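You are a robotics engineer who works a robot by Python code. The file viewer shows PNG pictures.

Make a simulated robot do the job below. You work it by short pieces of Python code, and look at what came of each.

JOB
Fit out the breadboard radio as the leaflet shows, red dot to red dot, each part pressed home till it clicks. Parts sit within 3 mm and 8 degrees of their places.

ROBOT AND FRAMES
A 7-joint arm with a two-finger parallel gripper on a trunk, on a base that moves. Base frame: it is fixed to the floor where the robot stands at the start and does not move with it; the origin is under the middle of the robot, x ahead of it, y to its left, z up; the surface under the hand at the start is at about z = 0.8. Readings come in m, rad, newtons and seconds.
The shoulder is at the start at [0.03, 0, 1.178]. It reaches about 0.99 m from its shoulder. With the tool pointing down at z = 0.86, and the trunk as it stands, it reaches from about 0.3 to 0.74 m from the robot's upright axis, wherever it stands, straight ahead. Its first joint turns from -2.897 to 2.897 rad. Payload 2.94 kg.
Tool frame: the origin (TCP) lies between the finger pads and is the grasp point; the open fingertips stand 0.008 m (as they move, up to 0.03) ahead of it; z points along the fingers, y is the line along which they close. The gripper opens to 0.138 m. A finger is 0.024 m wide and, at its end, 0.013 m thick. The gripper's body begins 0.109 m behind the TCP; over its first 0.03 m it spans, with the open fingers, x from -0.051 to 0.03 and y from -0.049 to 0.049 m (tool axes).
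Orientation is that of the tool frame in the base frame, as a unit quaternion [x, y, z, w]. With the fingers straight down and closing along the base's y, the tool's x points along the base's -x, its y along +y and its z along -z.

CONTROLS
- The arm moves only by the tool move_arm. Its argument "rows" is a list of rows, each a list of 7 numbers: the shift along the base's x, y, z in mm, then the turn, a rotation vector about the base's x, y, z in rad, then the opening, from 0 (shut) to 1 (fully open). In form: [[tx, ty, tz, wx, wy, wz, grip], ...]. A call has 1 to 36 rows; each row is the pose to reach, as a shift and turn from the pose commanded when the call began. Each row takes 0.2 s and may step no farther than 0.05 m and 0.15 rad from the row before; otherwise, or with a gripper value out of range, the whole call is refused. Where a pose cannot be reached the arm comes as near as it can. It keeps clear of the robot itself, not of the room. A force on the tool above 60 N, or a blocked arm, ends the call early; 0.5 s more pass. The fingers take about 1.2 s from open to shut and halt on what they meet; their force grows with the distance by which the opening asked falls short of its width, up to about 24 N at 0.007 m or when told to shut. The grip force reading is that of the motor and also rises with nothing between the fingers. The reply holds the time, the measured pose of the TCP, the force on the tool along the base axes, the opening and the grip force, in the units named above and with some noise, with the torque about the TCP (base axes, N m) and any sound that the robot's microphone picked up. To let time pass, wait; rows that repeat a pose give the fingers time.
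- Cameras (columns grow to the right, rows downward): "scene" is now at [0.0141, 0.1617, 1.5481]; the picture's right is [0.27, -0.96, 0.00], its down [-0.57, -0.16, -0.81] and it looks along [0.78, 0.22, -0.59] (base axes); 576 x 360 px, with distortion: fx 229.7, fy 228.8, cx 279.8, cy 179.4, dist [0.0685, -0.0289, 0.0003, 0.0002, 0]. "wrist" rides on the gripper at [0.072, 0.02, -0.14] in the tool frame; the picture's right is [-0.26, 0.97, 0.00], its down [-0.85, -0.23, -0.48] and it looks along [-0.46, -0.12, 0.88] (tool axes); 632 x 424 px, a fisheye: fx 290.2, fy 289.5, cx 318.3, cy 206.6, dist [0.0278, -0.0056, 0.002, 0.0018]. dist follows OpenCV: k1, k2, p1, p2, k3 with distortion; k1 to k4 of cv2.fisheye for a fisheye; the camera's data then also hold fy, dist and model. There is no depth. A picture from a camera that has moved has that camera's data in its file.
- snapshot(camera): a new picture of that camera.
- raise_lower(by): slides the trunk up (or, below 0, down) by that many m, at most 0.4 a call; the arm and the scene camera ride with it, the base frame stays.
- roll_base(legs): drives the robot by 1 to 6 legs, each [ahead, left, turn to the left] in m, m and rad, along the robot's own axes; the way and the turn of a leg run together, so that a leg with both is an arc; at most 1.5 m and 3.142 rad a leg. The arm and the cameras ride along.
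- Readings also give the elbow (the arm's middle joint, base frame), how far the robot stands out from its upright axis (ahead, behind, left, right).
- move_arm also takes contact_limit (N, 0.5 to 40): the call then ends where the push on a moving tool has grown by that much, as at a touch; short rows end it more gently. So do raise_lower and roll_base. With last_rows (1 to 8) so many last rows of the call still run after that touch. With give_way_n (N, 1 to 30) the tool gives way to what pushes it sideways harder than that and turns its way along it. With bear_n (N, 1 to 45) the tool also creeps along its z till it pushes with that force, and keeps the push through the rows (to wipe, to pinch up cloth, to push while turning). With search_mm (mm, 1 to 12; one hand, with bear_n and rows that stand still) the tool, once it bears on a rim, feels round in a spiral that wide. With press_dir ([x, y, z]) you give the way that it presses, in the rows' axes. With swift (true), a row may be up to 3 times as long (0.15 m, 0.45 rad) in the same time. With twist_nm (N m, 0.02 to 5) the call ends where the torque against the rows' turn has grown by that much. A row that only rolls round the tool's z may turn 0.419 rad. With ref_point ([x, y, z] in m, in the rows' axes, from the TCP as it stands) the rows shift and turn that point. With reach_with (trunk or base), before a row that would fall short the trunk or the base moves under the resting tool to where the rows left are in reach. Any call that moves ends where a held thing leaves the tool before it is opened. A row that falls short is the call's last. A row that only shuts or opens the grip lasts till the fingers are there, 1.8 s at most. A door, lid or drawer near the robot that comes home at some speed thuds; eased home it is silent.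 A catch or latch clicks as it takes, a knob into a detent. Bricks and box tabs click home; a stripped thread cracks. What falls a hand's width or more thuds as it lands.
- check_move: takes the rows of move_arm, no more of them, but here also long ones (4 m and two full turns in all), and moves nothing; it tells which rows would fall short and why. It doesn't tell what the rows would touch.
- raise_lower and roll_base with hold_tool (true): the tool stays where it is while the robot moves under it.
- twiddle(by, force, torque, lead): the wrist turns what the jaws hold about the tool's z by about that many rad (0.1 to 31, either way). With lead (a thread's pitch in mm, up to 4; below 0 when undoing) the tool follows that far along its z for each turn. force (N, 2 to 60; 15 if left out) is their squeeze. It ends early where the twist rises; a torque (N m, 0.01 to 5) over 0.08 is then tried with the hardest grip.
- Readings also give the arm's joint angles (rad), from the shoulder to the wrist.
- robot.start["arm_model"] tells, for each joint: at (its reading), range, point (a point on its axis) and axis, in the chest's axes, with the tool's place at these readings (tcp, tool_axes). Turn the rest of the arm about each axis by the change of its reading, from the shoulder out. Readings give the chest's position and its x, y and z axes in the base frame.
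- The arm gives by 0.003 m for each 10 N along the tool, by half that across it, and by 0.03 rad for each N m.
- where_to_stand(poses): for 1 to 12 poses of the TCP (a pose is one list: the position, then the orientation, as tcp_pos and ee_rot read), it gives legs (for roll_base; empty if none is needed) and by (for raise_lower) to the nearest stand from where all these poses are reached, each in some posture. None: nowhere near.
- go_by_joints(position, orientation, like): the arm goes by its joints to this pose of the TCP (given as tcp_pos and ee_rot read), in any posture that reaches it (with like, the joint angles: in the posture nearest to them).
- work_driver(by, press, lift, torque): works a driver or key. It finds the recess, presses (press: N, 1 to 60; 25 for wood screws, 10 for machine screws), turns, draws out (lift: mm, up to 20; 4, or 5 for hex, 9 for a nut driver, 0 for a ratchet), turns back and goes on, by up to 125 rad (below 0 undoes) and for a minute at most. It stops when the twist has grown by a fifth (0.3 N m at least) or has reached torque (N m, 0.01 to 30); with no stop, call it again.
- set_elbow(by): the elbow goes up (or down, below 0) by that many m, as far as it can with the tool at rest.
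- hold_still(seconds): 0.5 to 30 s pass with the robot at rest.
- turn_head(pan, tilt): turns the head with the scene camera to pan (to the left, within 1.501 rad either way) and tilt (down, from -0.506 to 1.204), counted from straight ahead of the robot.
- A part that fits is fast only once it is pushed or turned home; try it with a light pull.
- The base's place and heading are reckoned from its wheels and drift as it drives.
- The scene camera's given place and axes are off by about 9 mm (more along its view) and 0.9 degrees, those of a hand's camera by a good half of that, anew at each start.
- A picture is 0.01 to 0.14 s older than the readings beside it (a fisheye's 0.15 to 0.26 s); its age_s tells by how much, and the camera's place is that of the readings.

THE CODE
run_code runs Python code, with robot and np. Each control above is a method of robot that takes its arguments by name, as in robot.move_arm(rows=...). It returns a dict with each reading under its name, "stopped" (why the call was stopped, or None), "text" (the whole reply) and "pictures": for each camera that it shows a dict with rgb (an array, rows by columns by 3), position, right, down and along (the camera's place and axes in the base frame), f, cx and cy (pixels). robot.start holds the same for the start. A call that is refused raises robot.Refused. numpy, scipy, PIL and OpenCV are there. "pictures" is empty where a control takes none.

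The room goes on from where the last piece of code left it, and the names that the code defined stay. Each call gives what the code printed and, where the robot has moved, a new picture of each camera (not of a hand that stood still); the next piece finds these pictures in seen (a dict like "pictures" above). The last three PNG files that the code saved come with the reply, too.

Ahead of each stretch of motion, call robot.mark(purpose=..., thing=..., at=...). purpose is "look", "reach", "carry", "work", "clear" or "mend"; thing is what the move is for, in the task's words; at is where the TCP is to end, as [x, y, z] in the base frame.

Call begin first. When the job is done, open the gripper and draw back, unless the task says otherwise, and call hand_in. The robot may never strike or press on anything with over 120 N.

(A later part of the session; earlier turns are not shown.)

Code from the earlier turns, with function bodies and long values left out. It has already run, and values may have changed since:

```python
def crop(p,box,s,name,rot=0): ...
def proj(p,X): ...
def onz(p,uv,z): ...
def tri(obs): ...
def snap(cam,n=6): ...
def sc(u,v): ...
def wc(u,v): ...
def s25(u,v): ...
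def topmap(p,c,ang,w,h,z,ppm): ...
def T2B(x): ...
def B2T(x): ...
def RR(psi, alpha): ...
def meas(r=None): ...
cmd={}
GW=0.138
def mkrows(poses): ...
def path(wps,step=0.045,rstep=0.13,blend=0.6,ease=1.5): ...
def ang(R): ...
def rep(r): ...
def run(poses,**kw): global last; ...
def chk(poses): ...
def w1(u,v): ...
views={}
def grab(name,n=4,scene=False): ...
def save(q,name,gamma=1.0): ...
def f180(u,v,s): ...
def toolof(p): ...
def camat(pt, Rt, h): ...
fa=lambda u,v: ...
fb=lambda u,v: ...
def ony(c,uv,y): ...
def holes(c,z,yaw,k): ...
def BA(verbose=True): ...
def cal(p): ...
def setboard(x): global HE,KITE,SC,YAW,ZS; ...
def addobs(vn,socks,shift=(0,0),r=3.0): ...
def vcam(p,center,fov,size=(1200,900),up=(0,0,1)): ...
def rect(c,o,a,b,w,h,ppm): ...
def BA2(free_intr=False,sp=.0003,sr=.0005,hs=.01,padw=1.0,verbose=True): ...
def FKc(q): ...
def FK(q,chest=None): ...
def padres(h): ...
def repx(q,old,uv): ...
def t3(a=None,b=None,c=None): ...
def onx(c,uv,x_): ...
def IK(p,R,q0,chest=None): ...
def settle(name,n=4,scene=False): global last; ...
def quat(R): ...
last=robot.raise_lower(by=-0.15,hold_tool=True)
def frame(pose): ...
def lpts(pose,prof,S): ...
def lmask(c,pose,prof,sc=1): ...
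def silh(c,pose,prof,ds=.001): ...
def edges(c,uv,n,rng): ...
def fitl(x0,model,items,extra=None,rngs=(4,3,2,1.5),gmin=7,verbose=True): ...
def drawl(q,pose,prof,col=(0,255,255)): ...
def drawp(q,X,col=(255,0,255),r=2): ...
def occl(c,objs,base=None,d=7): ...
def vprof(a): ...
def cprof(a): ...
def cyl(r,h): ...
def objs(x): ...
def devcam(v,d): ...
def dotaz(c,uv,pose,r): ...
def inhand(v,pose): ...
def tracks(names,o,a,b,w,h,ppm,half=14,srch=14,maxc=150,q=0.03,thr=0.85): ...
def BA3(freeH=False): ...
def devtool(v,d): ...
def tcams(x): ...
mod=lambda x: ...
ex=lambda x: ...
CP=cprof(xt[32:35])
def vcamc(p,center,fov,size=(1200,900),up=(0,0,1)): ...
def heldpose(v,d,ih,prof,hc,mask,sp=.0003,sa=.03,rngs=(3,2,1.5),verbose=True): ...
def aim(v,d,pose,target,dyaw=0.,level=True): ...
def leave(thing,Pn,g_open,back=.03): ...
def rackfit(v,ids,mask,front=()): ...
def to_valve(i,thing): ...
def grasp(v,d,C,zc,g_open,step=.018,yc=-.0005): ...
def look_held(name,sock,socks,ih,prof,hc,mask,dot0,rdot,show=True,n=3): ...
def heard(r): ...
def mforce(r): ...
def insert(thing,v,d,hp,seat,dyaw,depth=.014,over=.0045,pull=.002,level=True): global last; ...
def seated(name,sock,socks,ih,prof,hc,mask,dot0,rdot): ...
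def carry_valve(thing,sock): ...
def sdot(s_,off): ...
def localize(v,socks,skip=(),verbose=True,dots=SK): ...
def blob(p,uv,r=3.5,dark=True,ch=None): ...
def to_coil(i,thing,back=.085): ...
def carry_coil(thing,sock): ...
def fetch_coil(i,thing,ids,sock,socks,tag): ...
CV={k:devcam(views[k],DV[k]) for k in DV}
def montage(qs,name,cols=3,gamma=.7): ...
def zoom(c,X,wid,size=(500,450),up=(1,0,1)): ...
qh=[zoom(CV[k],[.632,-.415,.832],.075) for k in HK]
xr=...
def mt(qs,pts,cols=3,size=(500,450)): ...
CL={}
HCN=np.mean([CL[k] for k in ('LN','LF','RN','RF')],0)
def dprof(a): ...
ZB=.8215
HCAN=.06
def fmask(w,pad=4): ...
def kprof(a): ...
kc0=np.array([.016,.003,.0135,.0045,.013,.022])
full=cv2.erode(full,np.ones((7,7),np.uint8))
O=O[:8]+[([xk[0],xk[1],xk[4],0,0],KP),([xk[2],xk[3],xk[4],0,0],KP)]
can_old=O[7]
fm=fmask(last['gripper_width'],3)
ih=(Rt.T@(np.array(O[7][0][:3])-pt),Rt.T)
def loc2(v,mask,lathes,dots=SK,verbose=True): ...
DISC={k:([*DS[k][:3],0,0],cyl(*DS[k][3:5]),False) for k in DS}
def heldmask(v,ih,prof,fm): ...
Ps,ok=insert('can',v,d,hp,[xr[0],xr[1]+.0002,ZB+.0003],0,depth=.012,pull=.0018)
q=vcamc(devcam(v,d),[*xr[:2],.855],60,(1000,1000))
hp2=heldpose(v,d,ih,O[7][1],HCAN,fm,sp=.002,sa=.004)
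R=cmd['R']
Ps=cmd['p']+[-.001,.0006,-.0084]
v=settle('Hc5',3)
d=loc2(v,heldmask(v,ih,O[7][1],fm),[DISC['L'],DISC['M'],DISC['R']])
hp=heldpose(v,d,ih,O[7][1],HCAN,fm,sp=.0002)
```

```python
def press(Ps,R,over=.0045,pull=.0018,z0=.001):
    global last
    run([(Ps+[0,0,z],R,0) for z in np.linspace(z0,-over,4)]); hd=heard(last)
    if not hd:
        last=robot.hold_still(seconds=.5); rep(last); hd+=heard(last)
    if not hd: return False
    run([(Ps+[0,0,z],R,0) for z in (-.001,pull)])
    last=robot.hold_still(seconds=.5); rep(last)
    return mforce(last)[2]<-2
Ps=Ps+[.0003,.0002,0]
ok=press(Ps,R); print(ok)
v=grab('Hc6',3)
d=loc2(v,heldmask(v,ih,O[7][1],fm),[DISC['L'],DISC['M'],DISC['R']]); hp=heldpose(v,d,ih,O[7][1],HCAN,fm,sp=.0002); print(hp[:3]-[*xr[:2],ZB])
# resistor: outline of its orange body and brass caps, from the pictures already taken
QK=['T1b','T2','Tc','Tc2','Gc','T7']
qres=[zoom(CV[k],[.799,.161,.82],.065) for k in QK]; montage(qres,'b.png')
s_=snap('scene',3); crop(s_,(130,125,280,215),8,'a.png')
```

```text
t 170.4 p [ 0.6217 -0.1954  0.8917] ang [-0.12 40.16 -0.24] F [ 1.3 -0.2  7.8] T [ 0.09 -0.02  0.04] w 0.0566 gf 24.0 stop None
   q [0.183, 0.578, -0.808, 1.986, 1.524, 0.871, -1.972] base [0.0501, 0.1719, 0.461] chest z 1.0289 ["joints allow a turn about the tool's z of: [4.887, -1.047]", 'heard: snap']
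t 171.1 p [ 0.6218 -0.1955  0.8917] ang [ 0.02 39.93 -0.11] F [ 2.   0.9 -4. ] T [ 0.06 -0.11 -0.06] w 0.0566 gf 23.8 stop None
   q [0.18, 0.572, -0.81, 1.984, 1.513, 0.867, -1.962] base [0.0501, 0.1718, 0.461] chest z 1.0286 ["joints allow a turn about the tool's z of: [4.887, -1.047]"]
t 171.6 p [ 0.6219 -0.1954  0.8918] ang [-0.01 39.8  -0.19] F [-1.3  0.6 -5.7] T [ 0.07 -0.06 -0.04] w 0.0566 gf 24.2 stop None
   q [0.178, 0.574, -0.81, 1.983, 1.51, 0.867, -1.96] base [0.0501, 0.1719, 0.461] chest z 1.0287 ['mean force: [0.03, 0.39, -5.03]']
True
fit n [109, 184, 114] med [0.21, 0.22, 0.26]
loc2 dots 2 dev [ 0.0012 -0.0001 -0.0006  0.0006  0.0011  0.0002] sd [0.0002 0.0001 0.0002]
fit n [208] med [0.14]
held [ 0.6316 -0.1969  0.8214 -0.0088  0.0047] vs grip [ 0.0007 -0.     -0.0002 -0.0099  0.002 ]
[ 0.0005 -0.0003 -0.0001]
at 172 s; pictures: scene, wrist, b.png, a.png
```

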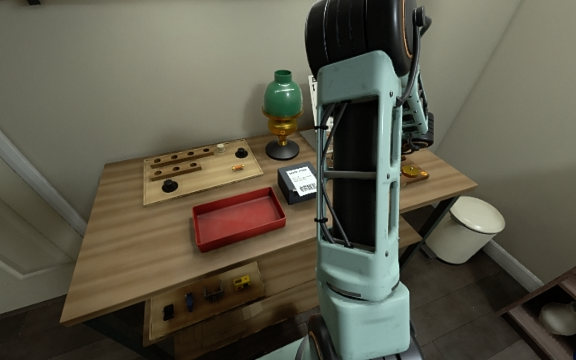

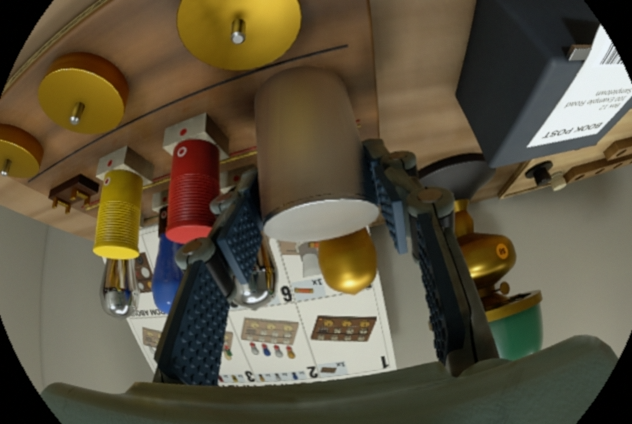

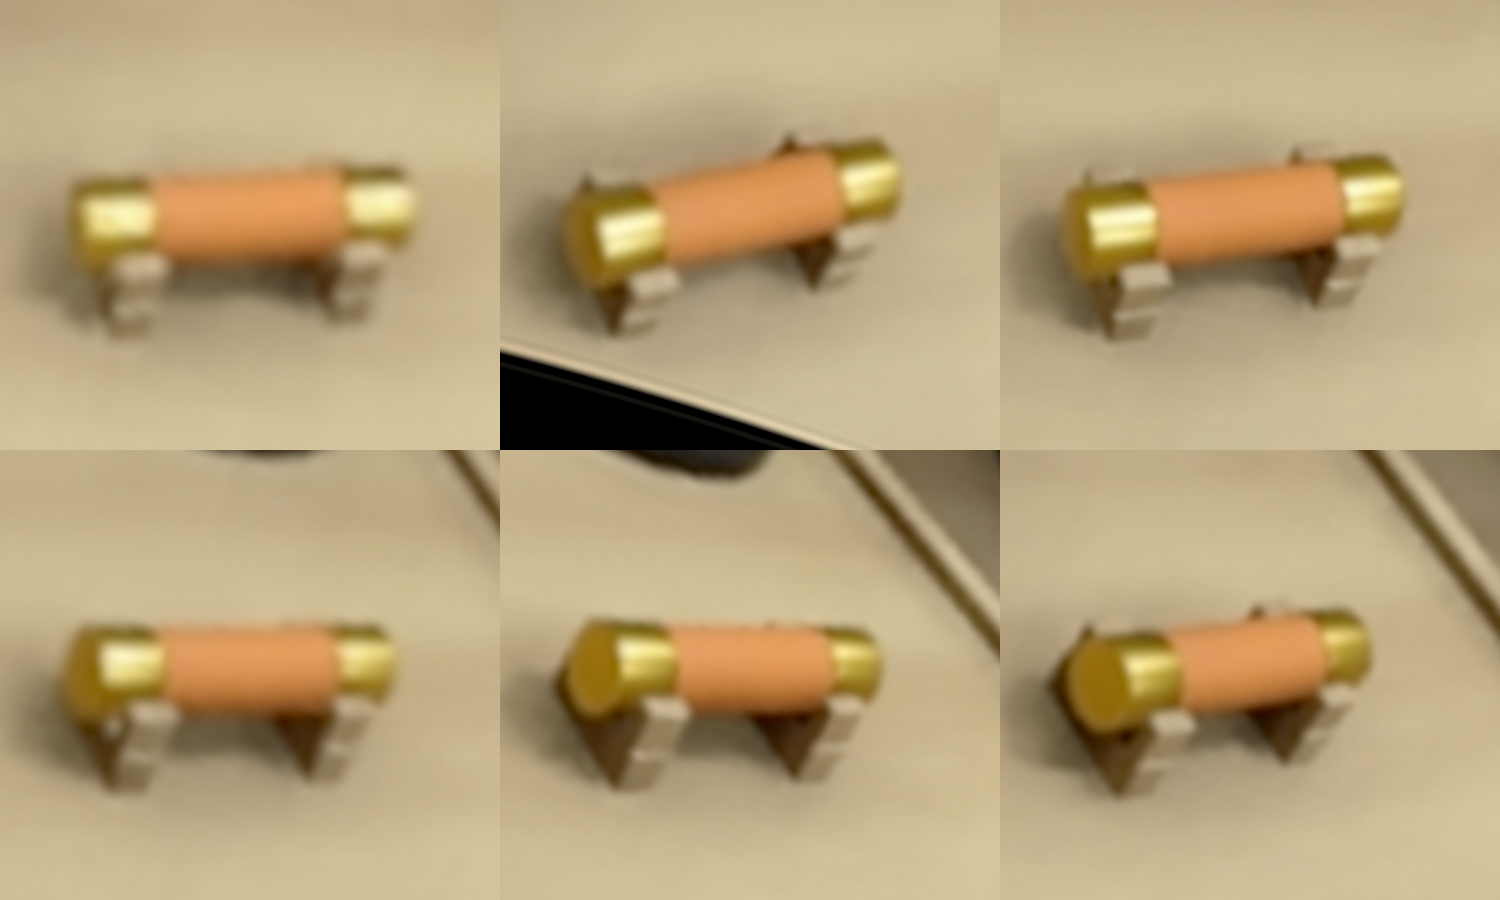

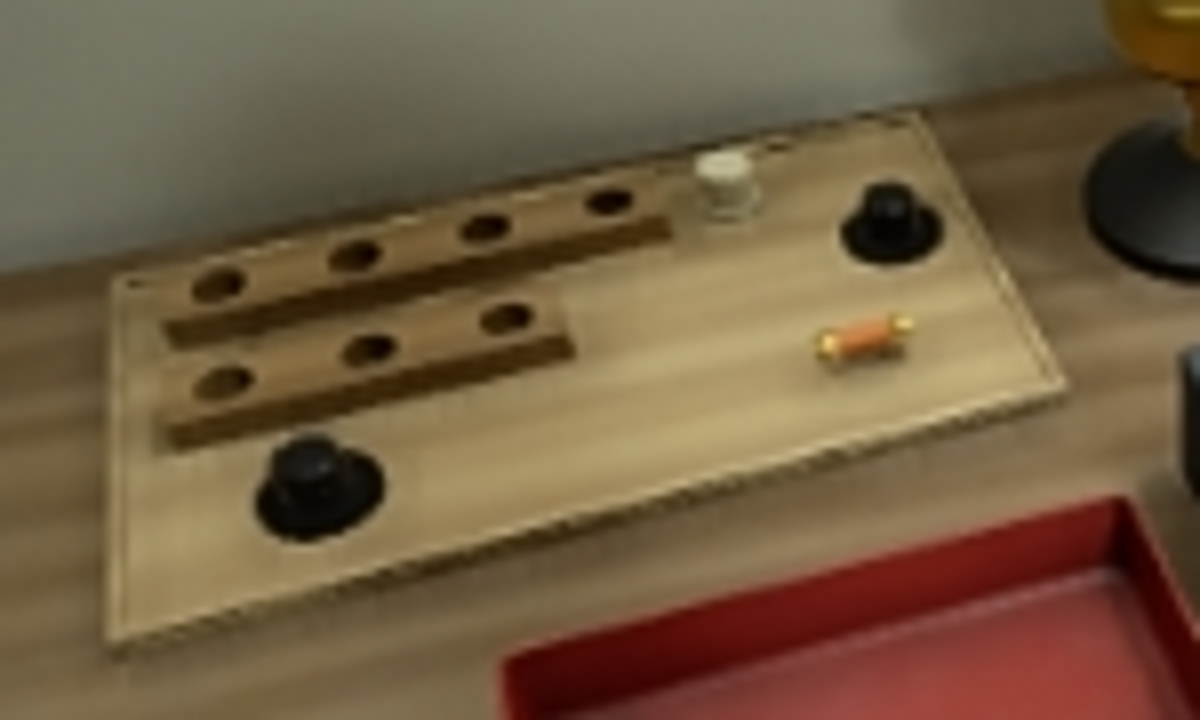

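```python
def rpose(c,yaw,pitch=0.): return [*c,-np.sin(yaw)*(np.pi/2-pitch),np.cos(yaw)*(np.pi/2-pitch)]
def rprof(r,L): return [(0,-L/2),(r,-L/2),(r,L/2),(0,L/2)]
QK2=QK+['B2','G5']
xs,sd=fitl([.799,.161,.821,.045,.0058,.046],lambda x:[(CV[k],rpose(x[:3],x[3]),rprof(*x[4:6])) for k in QK2],[full]*8,None,(4,3,2,1.5)); print(xs,np.degrees(xs[3]),sd)
RP=rprof(*xs[4:6]); O=O[:10]+[(rpose(xs[:3],xs[3]),RP)]
qres=[zoom(CV[k],[.799,.161,.82],.065) for k in QK]
for q in qres: drawl(q,*O[10])
montage(qres,'b.png')
KC=['Tc','B2','T5','T6']
X=onz(CV['Tc'],(305,152),.818); print(X)
xw,sd=fitl(np.r_[X[:2],.8055,kc0],lambda x:[(CV[k],[*x[:3],0,0],kprof(x[3:])) for k in KC],[occl(CV[k],[can_old],full) if k!='Tc' else full for k in KC],lambda x:np.r_[(x[2]-.8055)/.0003,(x[3:]-kc0)/.002],(6,4,3,2,1.5)); print(xw,sd)
WP=kprof(xw[3:]); O=O[:11]+[([*xw[:3],0,0],WP)]
qs=[zoom(CV[k],xw[:3]+[0,0,.012],.06,up=(0,0,1)) for k in KC]
for q in qs: drawl(q,*O[11])
for k,i in (('Gc',9),('Gc',8)):
    q=zoom(CV[k],np.array(O[i][0][:3])+[0,0,.012],.065,up=(0,0,1)); drawl(q,*O[i]); qs.append(q)
montage(qs,'a.png',gamma=.6)
# clip floor height
print(mt(qh,[(175,225),(690,215),(190,680),(668,655)]))
```

```text
fit n [118, 121, 123, 117, 114, 119, 101, 123] med [0.26, 0.28, 0.27, 0.27, 0.29, 0.22, 0.41, 0.36]
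[0.8025 0.1615 0.8182 0.0476 0.0056 0.0442] 2.7286710505063403 [0.0001 0.0001 0.0001 0.0023 0.     0.0001]
[0.9471 0.1999 0.818 ]
fit n [123, 130, 87, 115] med [0.45, 0.56, 0.27, 0.27]
[0.9459 0.2009 0.8064 0.0118 0.0013 0.013  0.0048 0.0134 0.0249] [0.0001 0.0001 0.0002 0.0002 0.0009 0.0002 0.0011 0.0002 0.0003]
(array([ 0.6331, -0.4011,  0.835 ]), [array([ 1.3, -1. ]), array([1.5, 5.2]), array([-2.5, -2.5]), array([-0.3, -1.8])])
at 172 s; pictures: b.png, a.png
```

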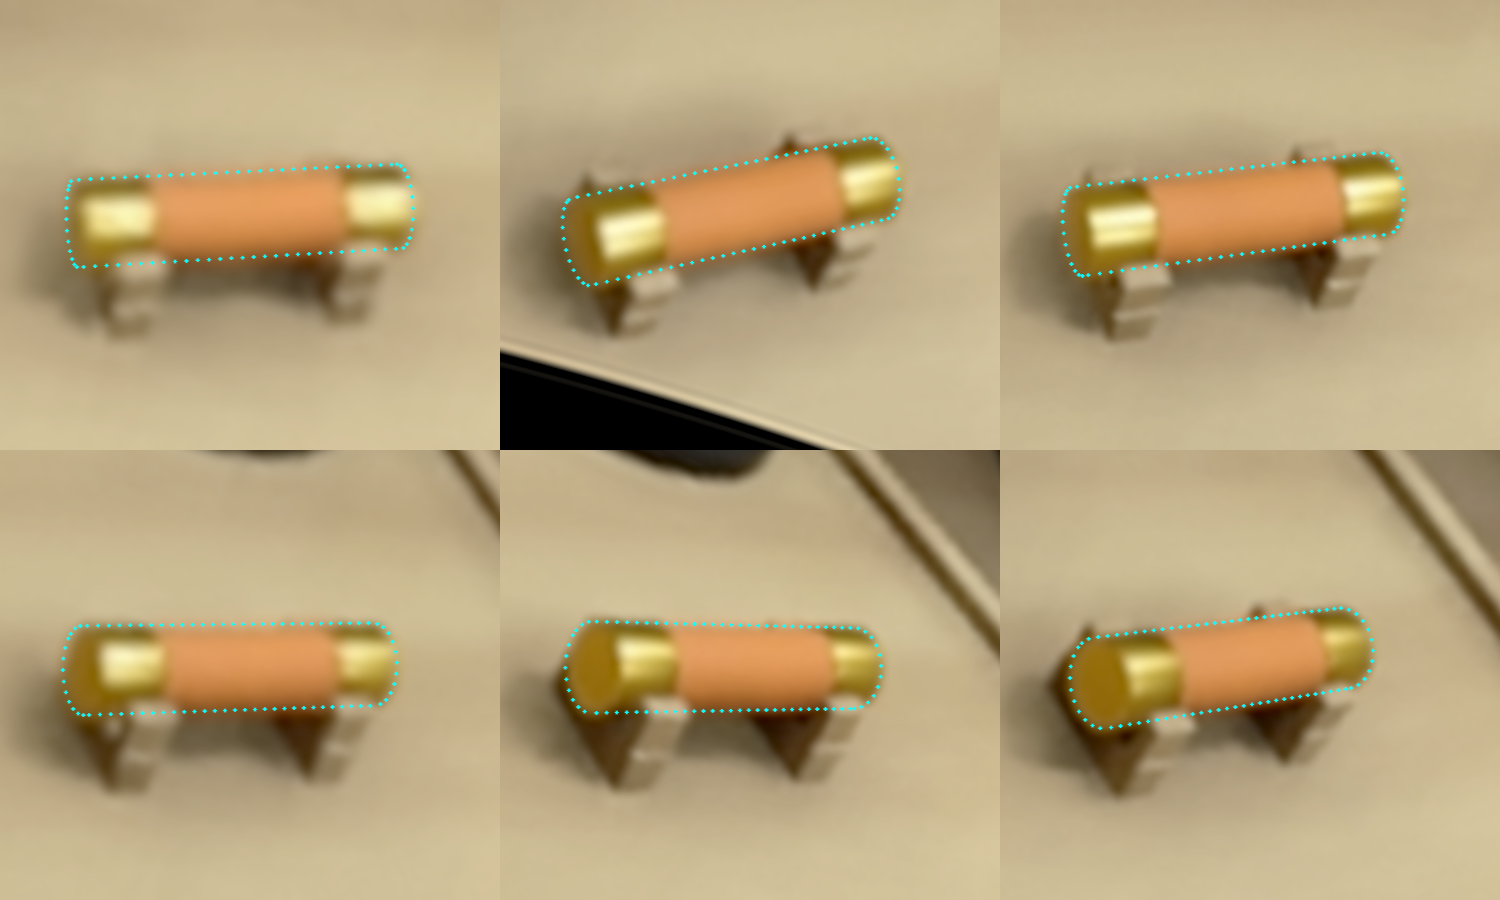

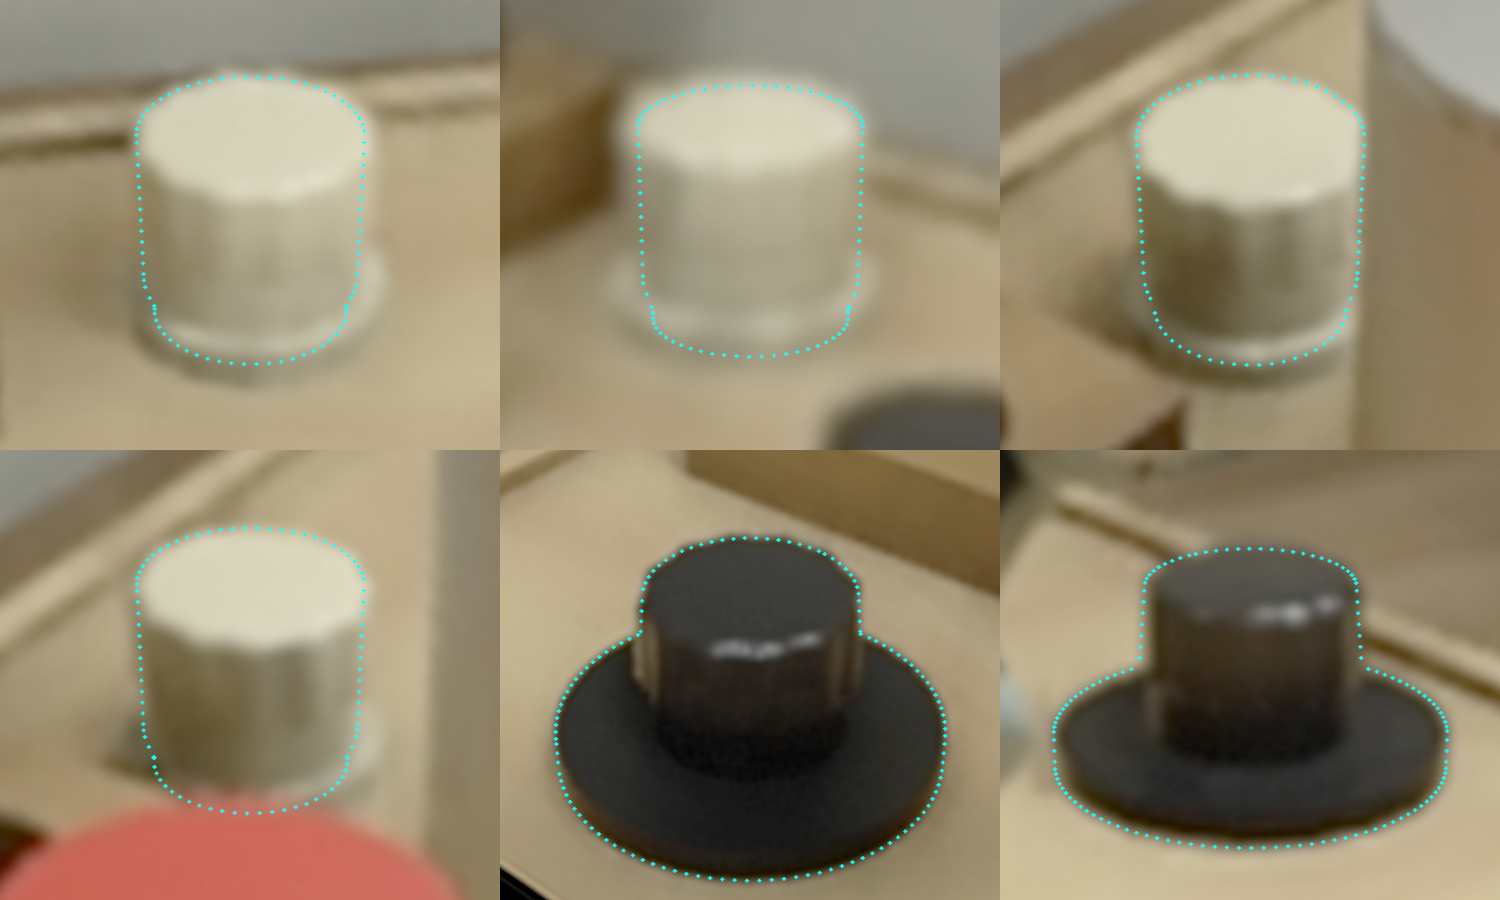

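```python
WP=kprof([.016,.003,.0137,.0045,.0137,.0255]); O[11]=([.9459,.2009,.8058,0,0],WP)
leave('can',Ps,.066)
Rr=RR(2.7,20); Cg=xs[:3].copy(); OFF=np.array([.003,-.0005,.0255])
robot.mark(purpose='reach',thing='resistor',at=T2B(Cg-Rr@OFF).tolist()); R=cmd['R']; p=cmd['p']; g=cmd['g']
ps=path([(p-R[:,2]*.10,R,g),([.655,-.03,.975],RR(1,30),g),(Cg-Rr@(OFF+[0,0,.10]),Rr,.058/GW),(Cg-Rr@(OFF+[0,0,.04]),Rr,.058/GW)],blend=1.5)
chk(ps); run(ps)
v=settle('Tr',3); fm=fmask(last['gripper_width']); d=rackfit(v,[10,9],fm); pt,Rt=devtool(v,d); print('res in tool',Rt.T@(Cg-pt),ang(Rt))
qa=vcamc(devcam(v,d),Cg,50,(1200,900))
for o in O[8:]: drawl(qa,*o)
w=last['gripper_width']/2; drawp(qa,[pt+Rt@[a,s_*w-.0005,z] for a in (-.0113,.0113) for s_ in (1,-1) for z in (.02,.025,.03)])
save(qa,'a.png',.8)
```

```text
t 172.8 p [ 0.6214 -0.1952  0.8913] ang [-0.01 39.8  -0.19] F [-0.7 -0.3  0.1] T [ 0.01 -0.   -0.01] w 0.066 gf 0.1 stop None
   q [0.18, 0.574, -0.81, 1.984, 1.511, 0.866, -1.962] base [0.0501, 0.1719, 0.461] chest z 1.0288 ["joints allow a turn about the tool's z of: [4.887, -1.047]"]
every row is in reach
t 176.1 p [0.7821 0.1591 0.8794] ang [ 2.69 19.98  0.  ] F [0.7 0.2 0.2] T [-0.    0.04  0.  ] w 0.0586 gf 0.1 stop None
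   q [-0.62, 0.78, -0.873, 1.569, 0.857, 0.799, -0.578] base [0.0501, 0.1719, 0.461] chest z 1.0292 ["joints allow a turn about the tool's z of: [3.665, -3.665]"]
fit n [117, 196] med [0.29, 0.12]
dev [ 0.0001 -0.0004 -0.0005 -0.0021  0.0004 -0.0016]
res in tool [0.002  0.0008 0.0633] [ 2.66 19.93 -0.03]
at 177 s; pictures: scene, wrist, a.png
```

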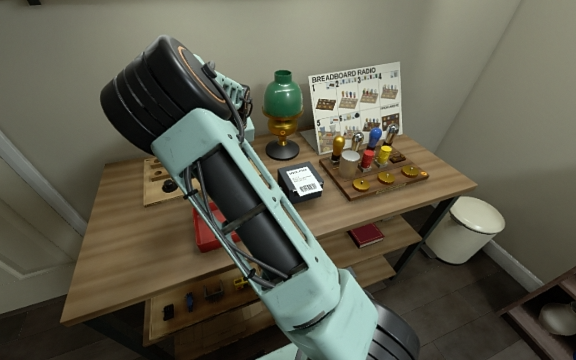

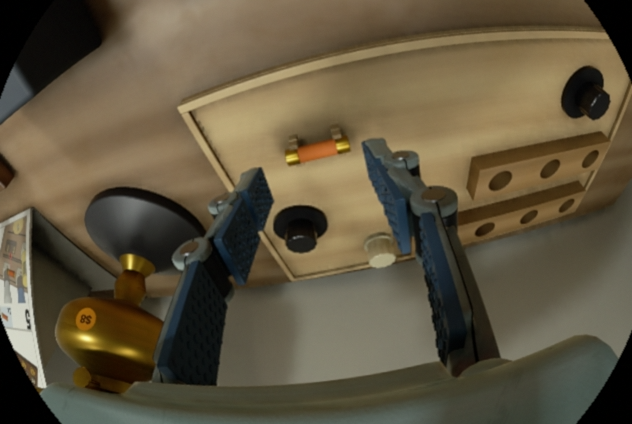

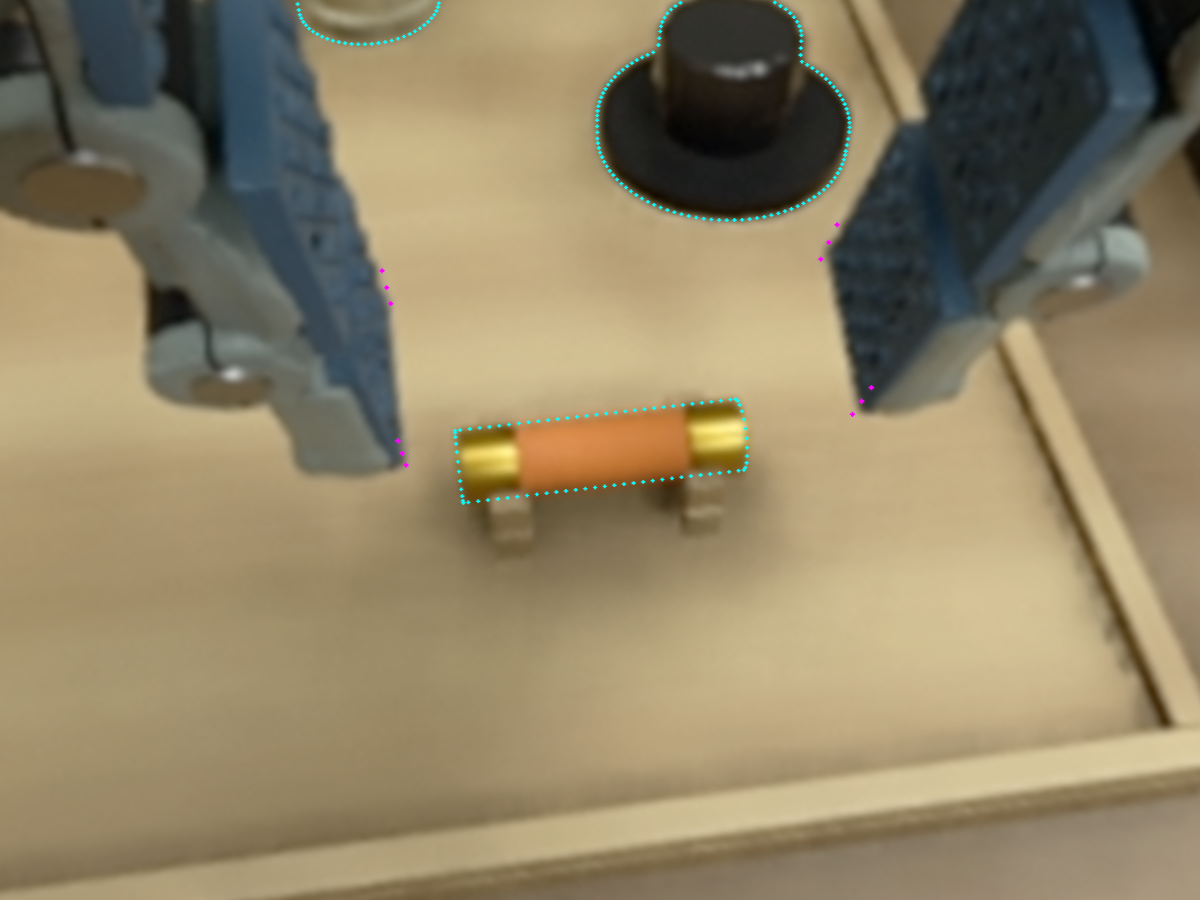

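```python
def grasp2(v,d,C,off,g_open,step=.016):
    pt,Rt=devtool(v,d); P=cmd['p']+(C-Rt@off)-pt; R=cmd['R']
    run(path([(P,R,g_open/GW)],step=step))
    if np.linalg.norm(last['contact_force'])>3.5: raise RuntimeError('touch on the way in')
    run([(P,R,0.0)]); return P
OFF=np.array([.003,-.0007,.026])
Pg=grasp2(v,d,Cg,OFF,.054)
G=settle('Gr',3); rep(last); fm=fmask(last['gripper_width'],1)
dG=rackfit(G,[10,9],fm); c=CV['Gr']=devcam(G,dG); pt,Rt=devtool(G,dG); rin=Rt.T@(Cg-pt); print(rin)
qa=vcamc(c,Cg,40,(1200,900)); drawl(qa,*O[10])
w=last['gripper_width']/2; drawp(qa,[pt+Rt@[a,s_*w-.0005,z] for a in (-.0113,.0113) for s_ in (1,-1) for z in (.02,.025,.03)])
save(qa,'a.png',.8)
```

```text
t 177.8 p [0.7944 0.162  0.8452] ang [ 2.81 19.86  0.01] F [ 0.3 -0.1  0. ] T [0.01 0.   0.01] w 0.0546 gf 0.1 stop None
   q [-0.572, 0.848, -0.813, 1.534, 0.895, 0.754, -0.592] base [0.0501, 0.1719, 0.461] chest z 1.0292 ["joints allow a turn about the tool's z of: [3.665, -3.665]"]
t 178.8 p [0.7945 0.1622 0.8453] ang [ 2.82 20.    0.09] F [-0.6 -0.1 -0.4] T [-0.    0.04  0.  ] w 0.0438 gf 23.5 stop None
   q [-0.574, 0.848, -0.813, 1.534, 0.895, 0.754, -0.592] base [0.0501, 0.1719, 0.461] chest z 1.0292 ['mean force: [0.0, 0.11, 0.11]', "joints allow a turn about the tool's z of: [3.665, -3.665]"]
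t 179.3 p [0.7945 0.1621 0.8453] ang [ 2.82 20.    0.09] F [ 0.2 -0.1  0.8] T [ 0.03 -0.01 -0.01] w 0.0438 gf 23.8 stop None
   q [-0.574, 0.848, -0.813, 1.534, 0.895, 0.754, -0.592] base [0.0501, 0.1719, 0.461] chest z 1.0292 ['mean force: [0.22, 0.0, 0.21]']
fit n [69, 128] med [0.29, 0.08]
dev [ 0.0006  0.001  -0.0005 -0.      0.0003 -0.0015]
[ 0.0033 -0.002   0.0252]
at 179 s; pictures: scene, wrist, a.png
```

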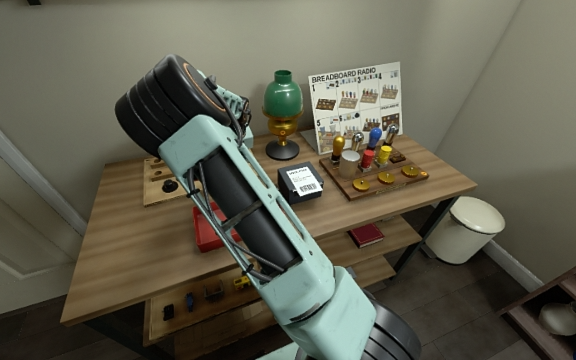

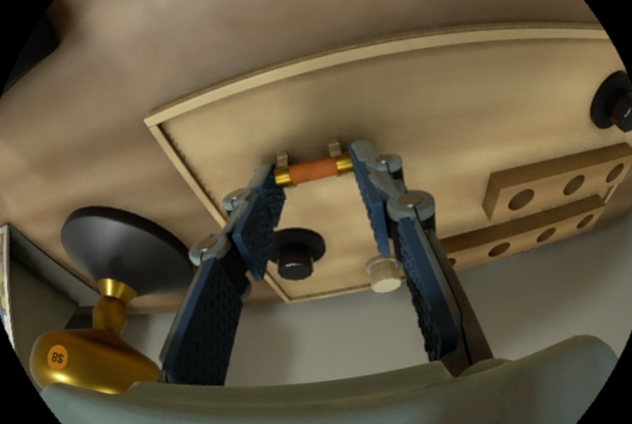

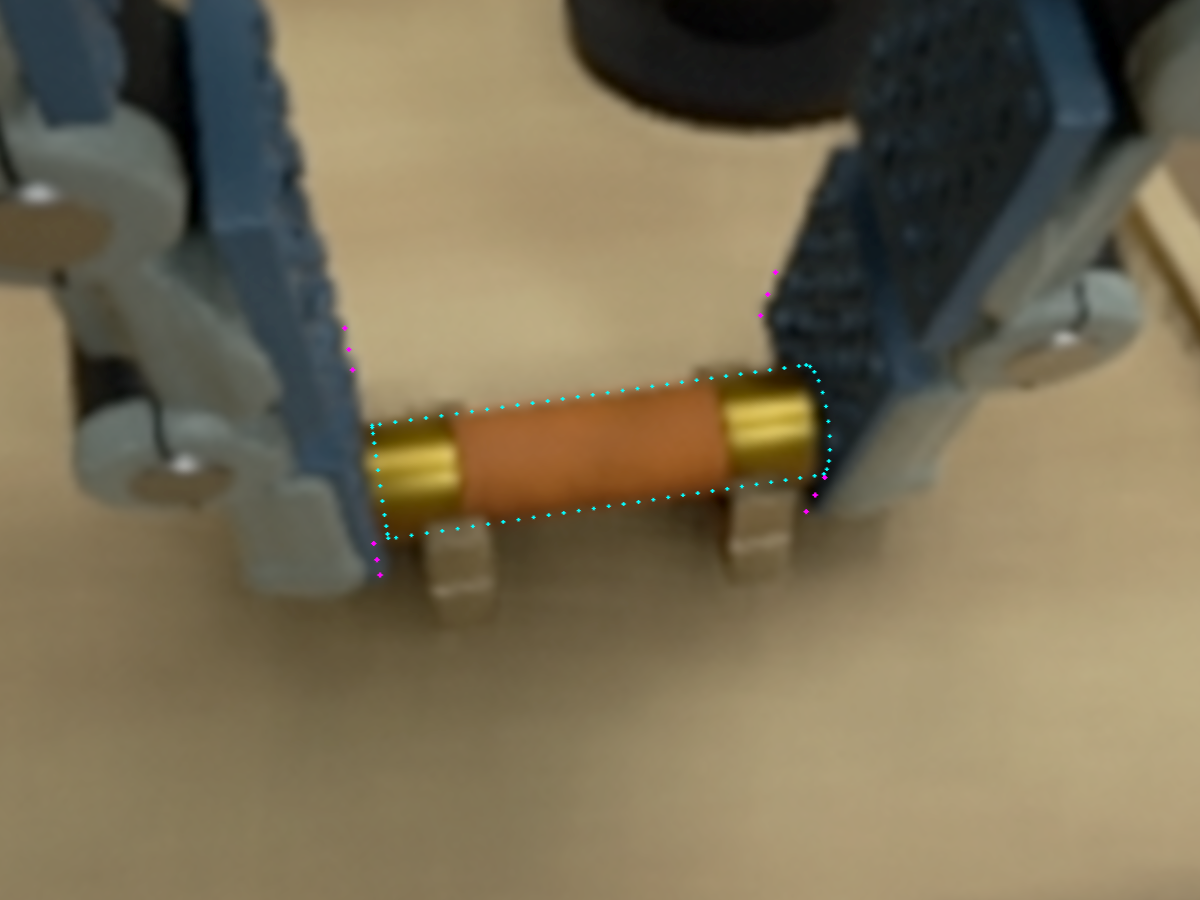

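```python
rin[1]=-.0007; Rh=RR(.35,20); SEAT=np.array([HCN[0],HCN[1],.8402]); S=SEAT-Rh@rin+[-.001,.0003,0]
robot.mark(purpose='carry',thing='resistor',at=T2B(S).tolist()); p=cmd['p']
ps=path([(p+[0,0,.07],Rr,0),([.69,.07,.96],Rr,0),([.61,-.13,.97],Rh,0),(S+[-.01,0,.10],Rh,0),(S+[0,0,.016],Rh,0)],blend=1.0,ease=2)
t=robot.check_move(rows=mkrows(ps))['text']; print(t); assert 'every row' in t
run(ps)
v=settle('Hr',3); rep(last); fm=fmask(last['gripper_width'],3)
COIL={k:([*SC[k],ZS,0,0],CP,False) for k in ('c2','c3')}
d=loc2(v,fm,[DISC['M'],DISC['R']]); c=devcam(v,d); pt,Rt=devtool(v,d); X=pt+Rt@rin; print(X-SEAT,ang(Rt))
q=vcamc(c,SEAT+[0,0,.008],35,(1300,1000)); drawl(q,rpose(X,np.radians(ang(Rt)[0])),RP); drawp(q,[CL[k] for k in CL]); save(q,'a.png',.7)
```

```text
every row is in reach
t 183.8 p [ 0.6252 -0.4182  0.8785] ang [ 0.15 20.07 -0.17] F [0.2 0.6 0.3] T [ 0.01 -0.03  0.  ] w 0.0438 gf 24.1 stop None
   q [0.677, 1.093, -0.756, 0.848, 1.011, 1.279, -1.309] base [0.0501, 0.1719, 0.461] chest z 1.0286 ["joints allow a turn about the tool's z of: [4.363, -1.745]"]
t 184.3 p [ 0.6257 -0.418   0.8783] ang [ 0.16 19.96 -0.14] F [0.  0.1 0.3] T [ 0.    0.05 -0.02] w 0.0438 gf 23.6 stop None
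   q [0.677, 1.094, -0.756, 0.848, 1.011, 1.279, -1.307] base [0.0501, 0.1719, 0.461] chest z 1.0286 ['mean force: [-0.21, 0.23, 0.15]']
fit n [87, 108] med [0.23, 0.14]
loc2 dots 3 dev [ 0.0024 -0.0007  0.0002 -0.     -0.0001 -0.0021] sd [0.0001 0.0001 0.0002]
[ 0.0014 -0.0001  0.0131] [ 0.09 19.96 -0.2 ]
at 184 s; pictures: scene, wrist, a.png
```

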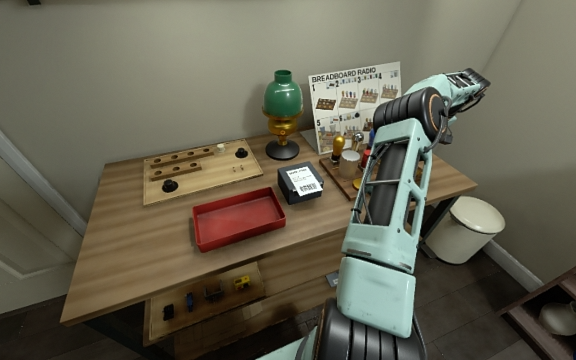

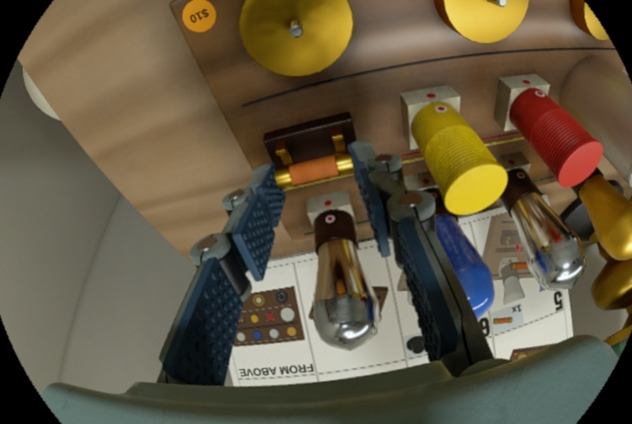

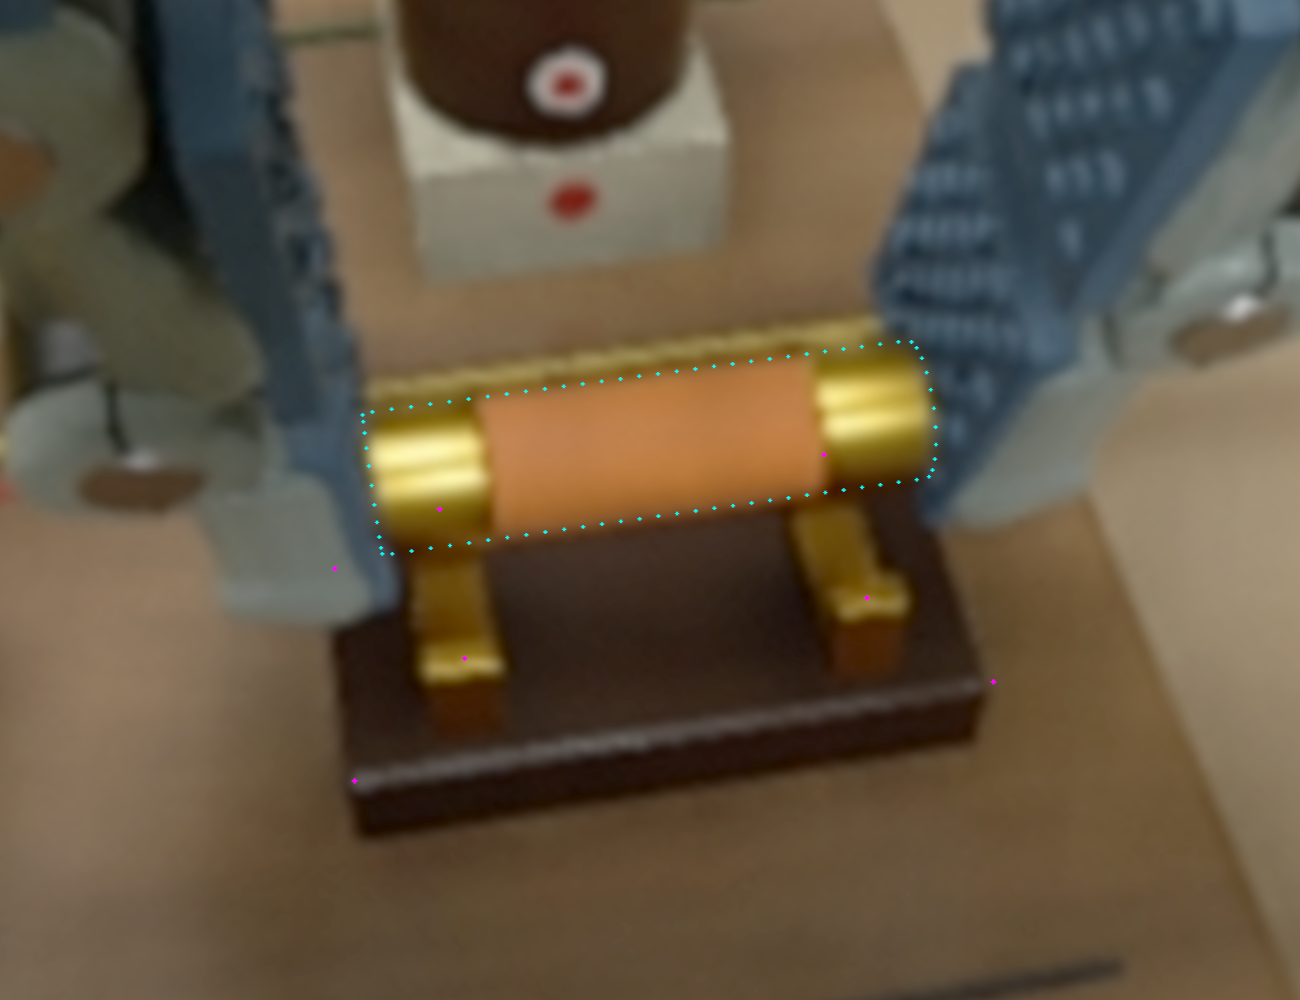

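```python
Ps,ok=insert('resistor',v,d,[*X,0,0],SEAT+[-.0001,0,0],0.25,depth=.007,over=.0045,pull=.0018,level=False); print(ok)
v=grab('Hr2',3); d=loc2(v,fm,[DISC['M'],DISC['R']]); c=devcam(v,d); pt,Rt=devtool(v,d); X=pt+Rt@rin; print(X-SEAT,ang(Rt))
q=vcamc(c,SEAT,35,(1200,900)); drawl(q,rpose(X,np.radians(ang(Rt)[0])),RP); drawp(q,[CL[k] for k in CL]); save(q,'a.png',.7)
```

```text
t 185.8 p [ 0.6239 -0.4176  0.8714] ang [ 0.62 20.07 -0.25] F [0.8 0.3 0.4] T [ 0.02 -0.04 -0.04] w 0.0438 gf 24.1 stop stopped in row 4: the force on the tool changed by as much as was asked; the commanded pose now lies on the row's line, as far along as the tool got
   q [0.667, 1.107, -0.785, 0.862, 1.045, 1.279, -1.335] base [0.0501, 0.1719, 0.461] chest z 1.0285 ["joints allow a turn about the tool's z of: [4.363, -1.745]", "stopped in row 4: the force on the tool changed by as much as was asked; the commanded pose now lies on the row's line, as far along as the tool got"]
False
fit n [93, 112] med [0.12, 0.13]
loc2 dots 3 dev [ 0.0017 -0.0011 -0.     -0.0017 -0.0001 -0.0009] sd [0.0001 0.0001 0.0001]
[0.0002 0.0004 0.0055] [ 0.56 20.07 -0.11]
at 186 s; pictures: scene, wrist, a.png
```

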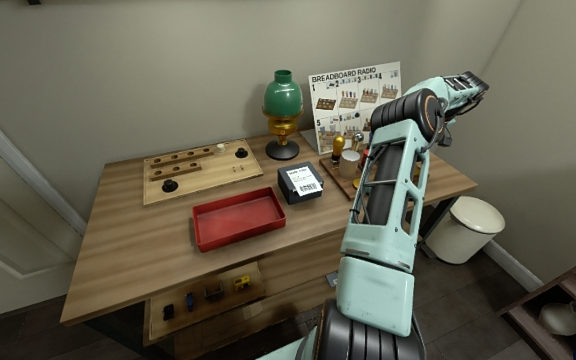

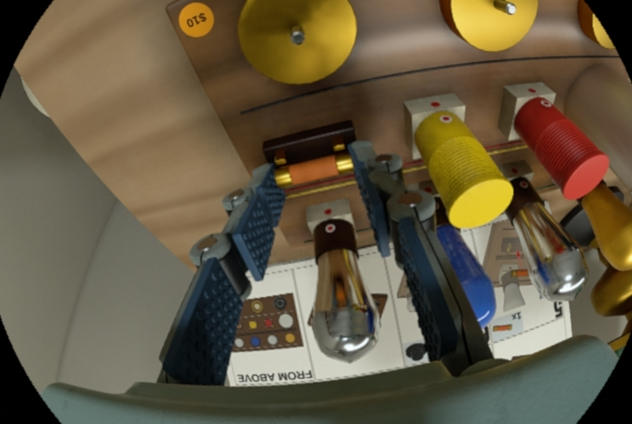

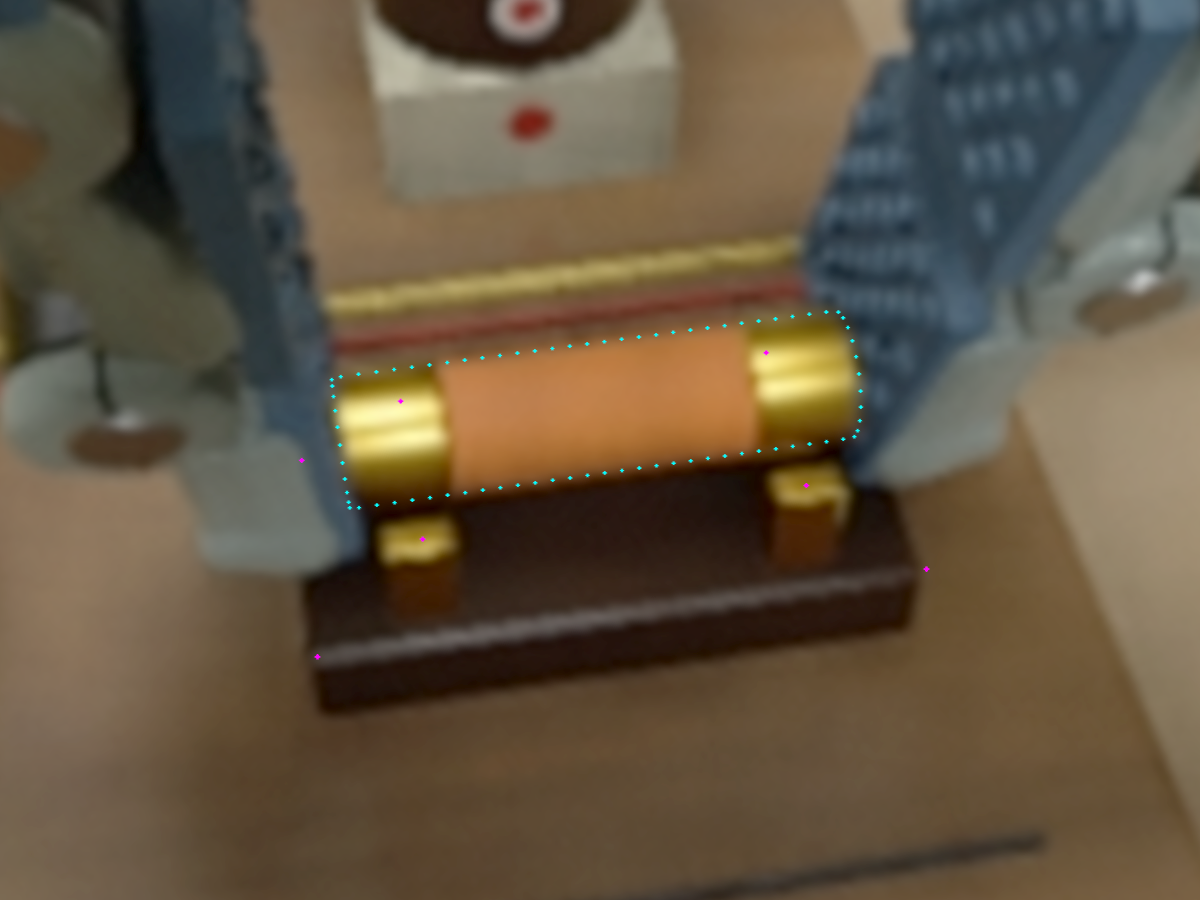

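```python
R=cmd['R']; P0=cmd['p'].copy()
run([(P0-[0,0,z],R,0) for z in (.001,.002)])
v=settle('Hr3',3); rep(last); print(mforce(last))
d=loc2(v,fm,[DISC['M'],DISC['R']]); c=devcam(v,d); pt,Rt=devtool(v,d); X=pt+Rt@rin; print(X-SEAT,ang(Rt))
q=vcamc(c,SEAT,30,(1200,900)); drawl(q,rpose(X,np.radians(ang(Rt)[0])),RP); drawp(q,[CL[k] for k in CL]); save(q,'a.png',.6)
```

```text
t 186.3 p [ 0.6238 -0.4176  0.8713] ang [ 0.63 20.2  -0.17] F [2.4 0.3 1.4] T [-0.01 -0.05 -0.08] w 0.0438 gf 24.4 stop None
   q [0.667, 1.107, -0.784, 0.864, 1.047, 1.278, -1.339] base [0.0501, 0.1719, 0.463] chest z 1.0286 ["joints allow a turn about the tool's z of: [4.363, -1.745]"]
t 186.8 p [ 0.6238 -0.4176  0.8713] ang [ 0.63 20.2  -0.17] F [2.6 1.4 2.4] T [ 0.01 -0.04 -0.04] w 0.0438 gf 23.8 stop None
   q [0.667, 1.107, -0.784, 0.864, 1.047, 1.278, -1.339] base [0.0501, 0.1719, 0.461] chest z 1.0285 ['mean force: [2.19, 1.84, 2.17]']
[2.775  0.6937 2.17  ]
fit n [93, 113] med [0.22, 0.13]
loc2 dots 3 dev [ 0.0022 -0.0004  0.0009 -0.0006 -0.0007 -0.0032] sd [0.0001 0.0001 0.0001]
[0.0002 0.0004 0.0055] [ 0.59 20.2  -0.1 ]
at 187 s; pictures: scene, wrist, a.png
```

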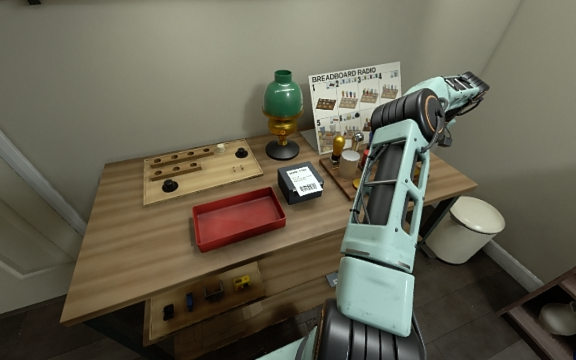

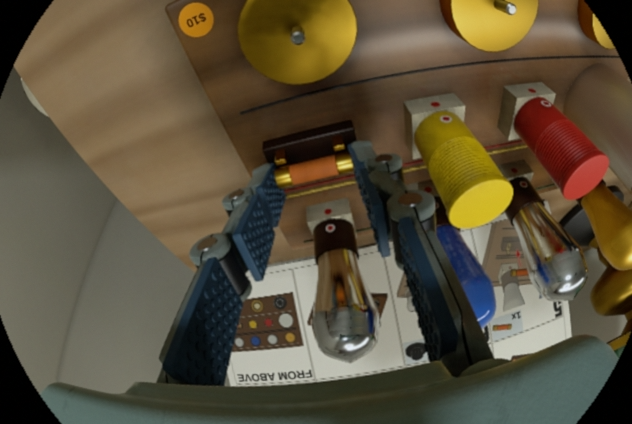

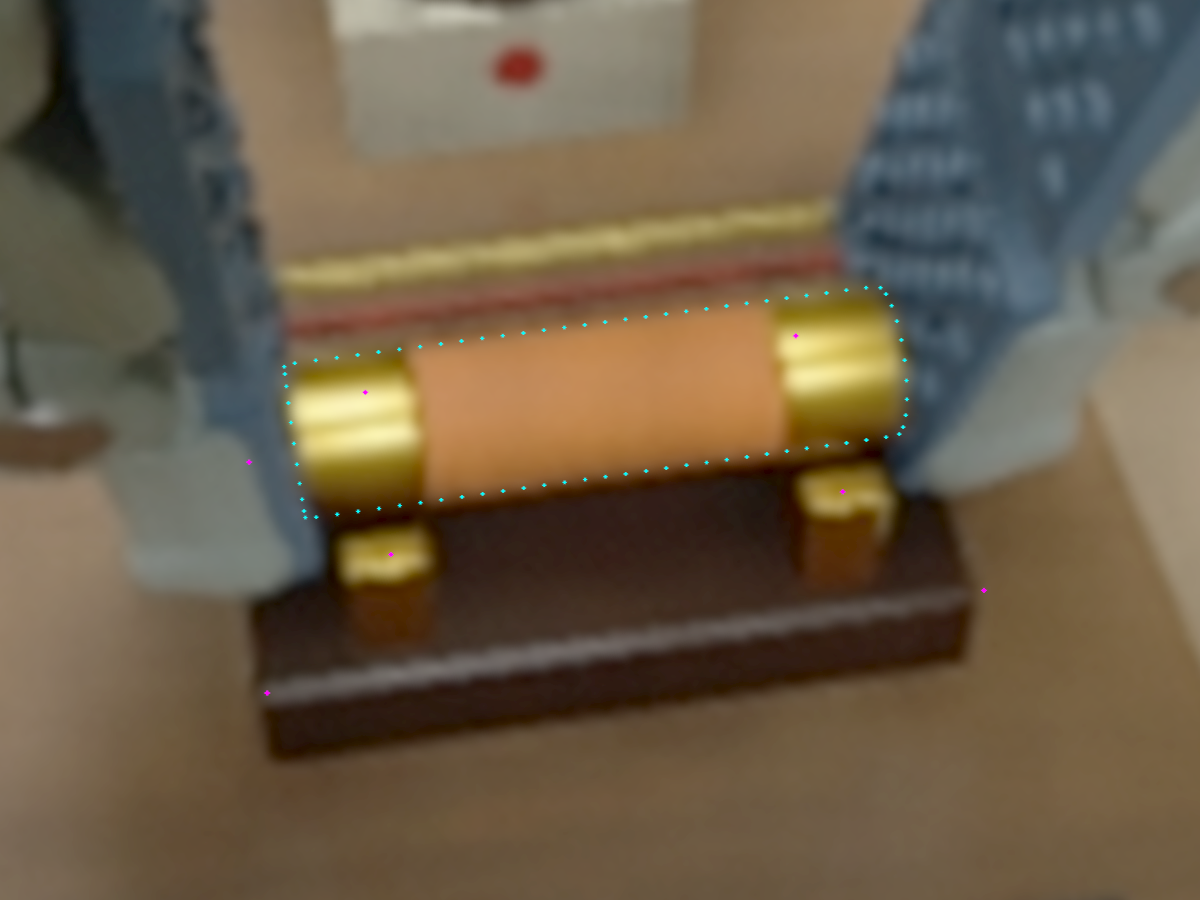

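```python
Fs=[];Ts=[]
for i in range(8):
    last=robot.hold_still(seconds=.5); Fs.append(mforce(last)); Ts.append(B2T(last['torque']))
F=np.mean(Fs,0);T=np.mean(Ts,0); print(F,T,np.std(Ts,0)/8**.5)
r0=np.cross(F,T)/(F@F); print('line point',r0,'at z=-.03:',r0+F*(-.03-r0[2])/F[2]); print('resistor from tcp',Rt@rin)
v=grab('Hr4',10); d=loc2(v,fm,[DISC['M'],DISC['R']]); CV['Hr4']=devcam(v,d)
CV['Hr']=devcam(views['Hr'],loc2(views['Hr'],fm,[DISC['M'],DISC['R']]))
HK2=['H1','H10','Hy','H15','Hr','Hr4']
qh2=[zoom(CV[k],[.632,-.435,.838],.03) for k in HK2]; montage(qh2,'a.png')
qh3=[zoom(CV[k],[.632,-.4015,.838],.03) for k in HK2]; montage(qh3,'b.png')
s_=snap('scene',4); crop(s_,(370,50,510,190),7,'c.png')
```

```text
[2.5683 0.846  2.0013] [ 0.0208 -0.0714 -0.03  ] [0.012  0.004  0.0077]
line point [ 0.0104  0.0105 -0.0178] at z=-.03: [-0.0053  0.0053 -0.03  ]
resistor from tcp [ 0.0056 -0.0007 -0.0248]
fit n [93, 113] med [0.15, 0.14]
loc2 dots 3 dev [ 0.0023 -0.0003  0.001  -0.0004 -0.0006 -0.003 ] sd [0.0001 0.0001 0.0001]
fit n [87, 108] med [0.23, 0.14]
loc2 dots 3 dev [ 0.0024 -0.0007  0.0002 -0.     -0.0001 -0.0021] sd [0.0001 0.0001 0.0002]
at 191 s; pictures: scene, wrist, a.png, b.png, c.png
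```

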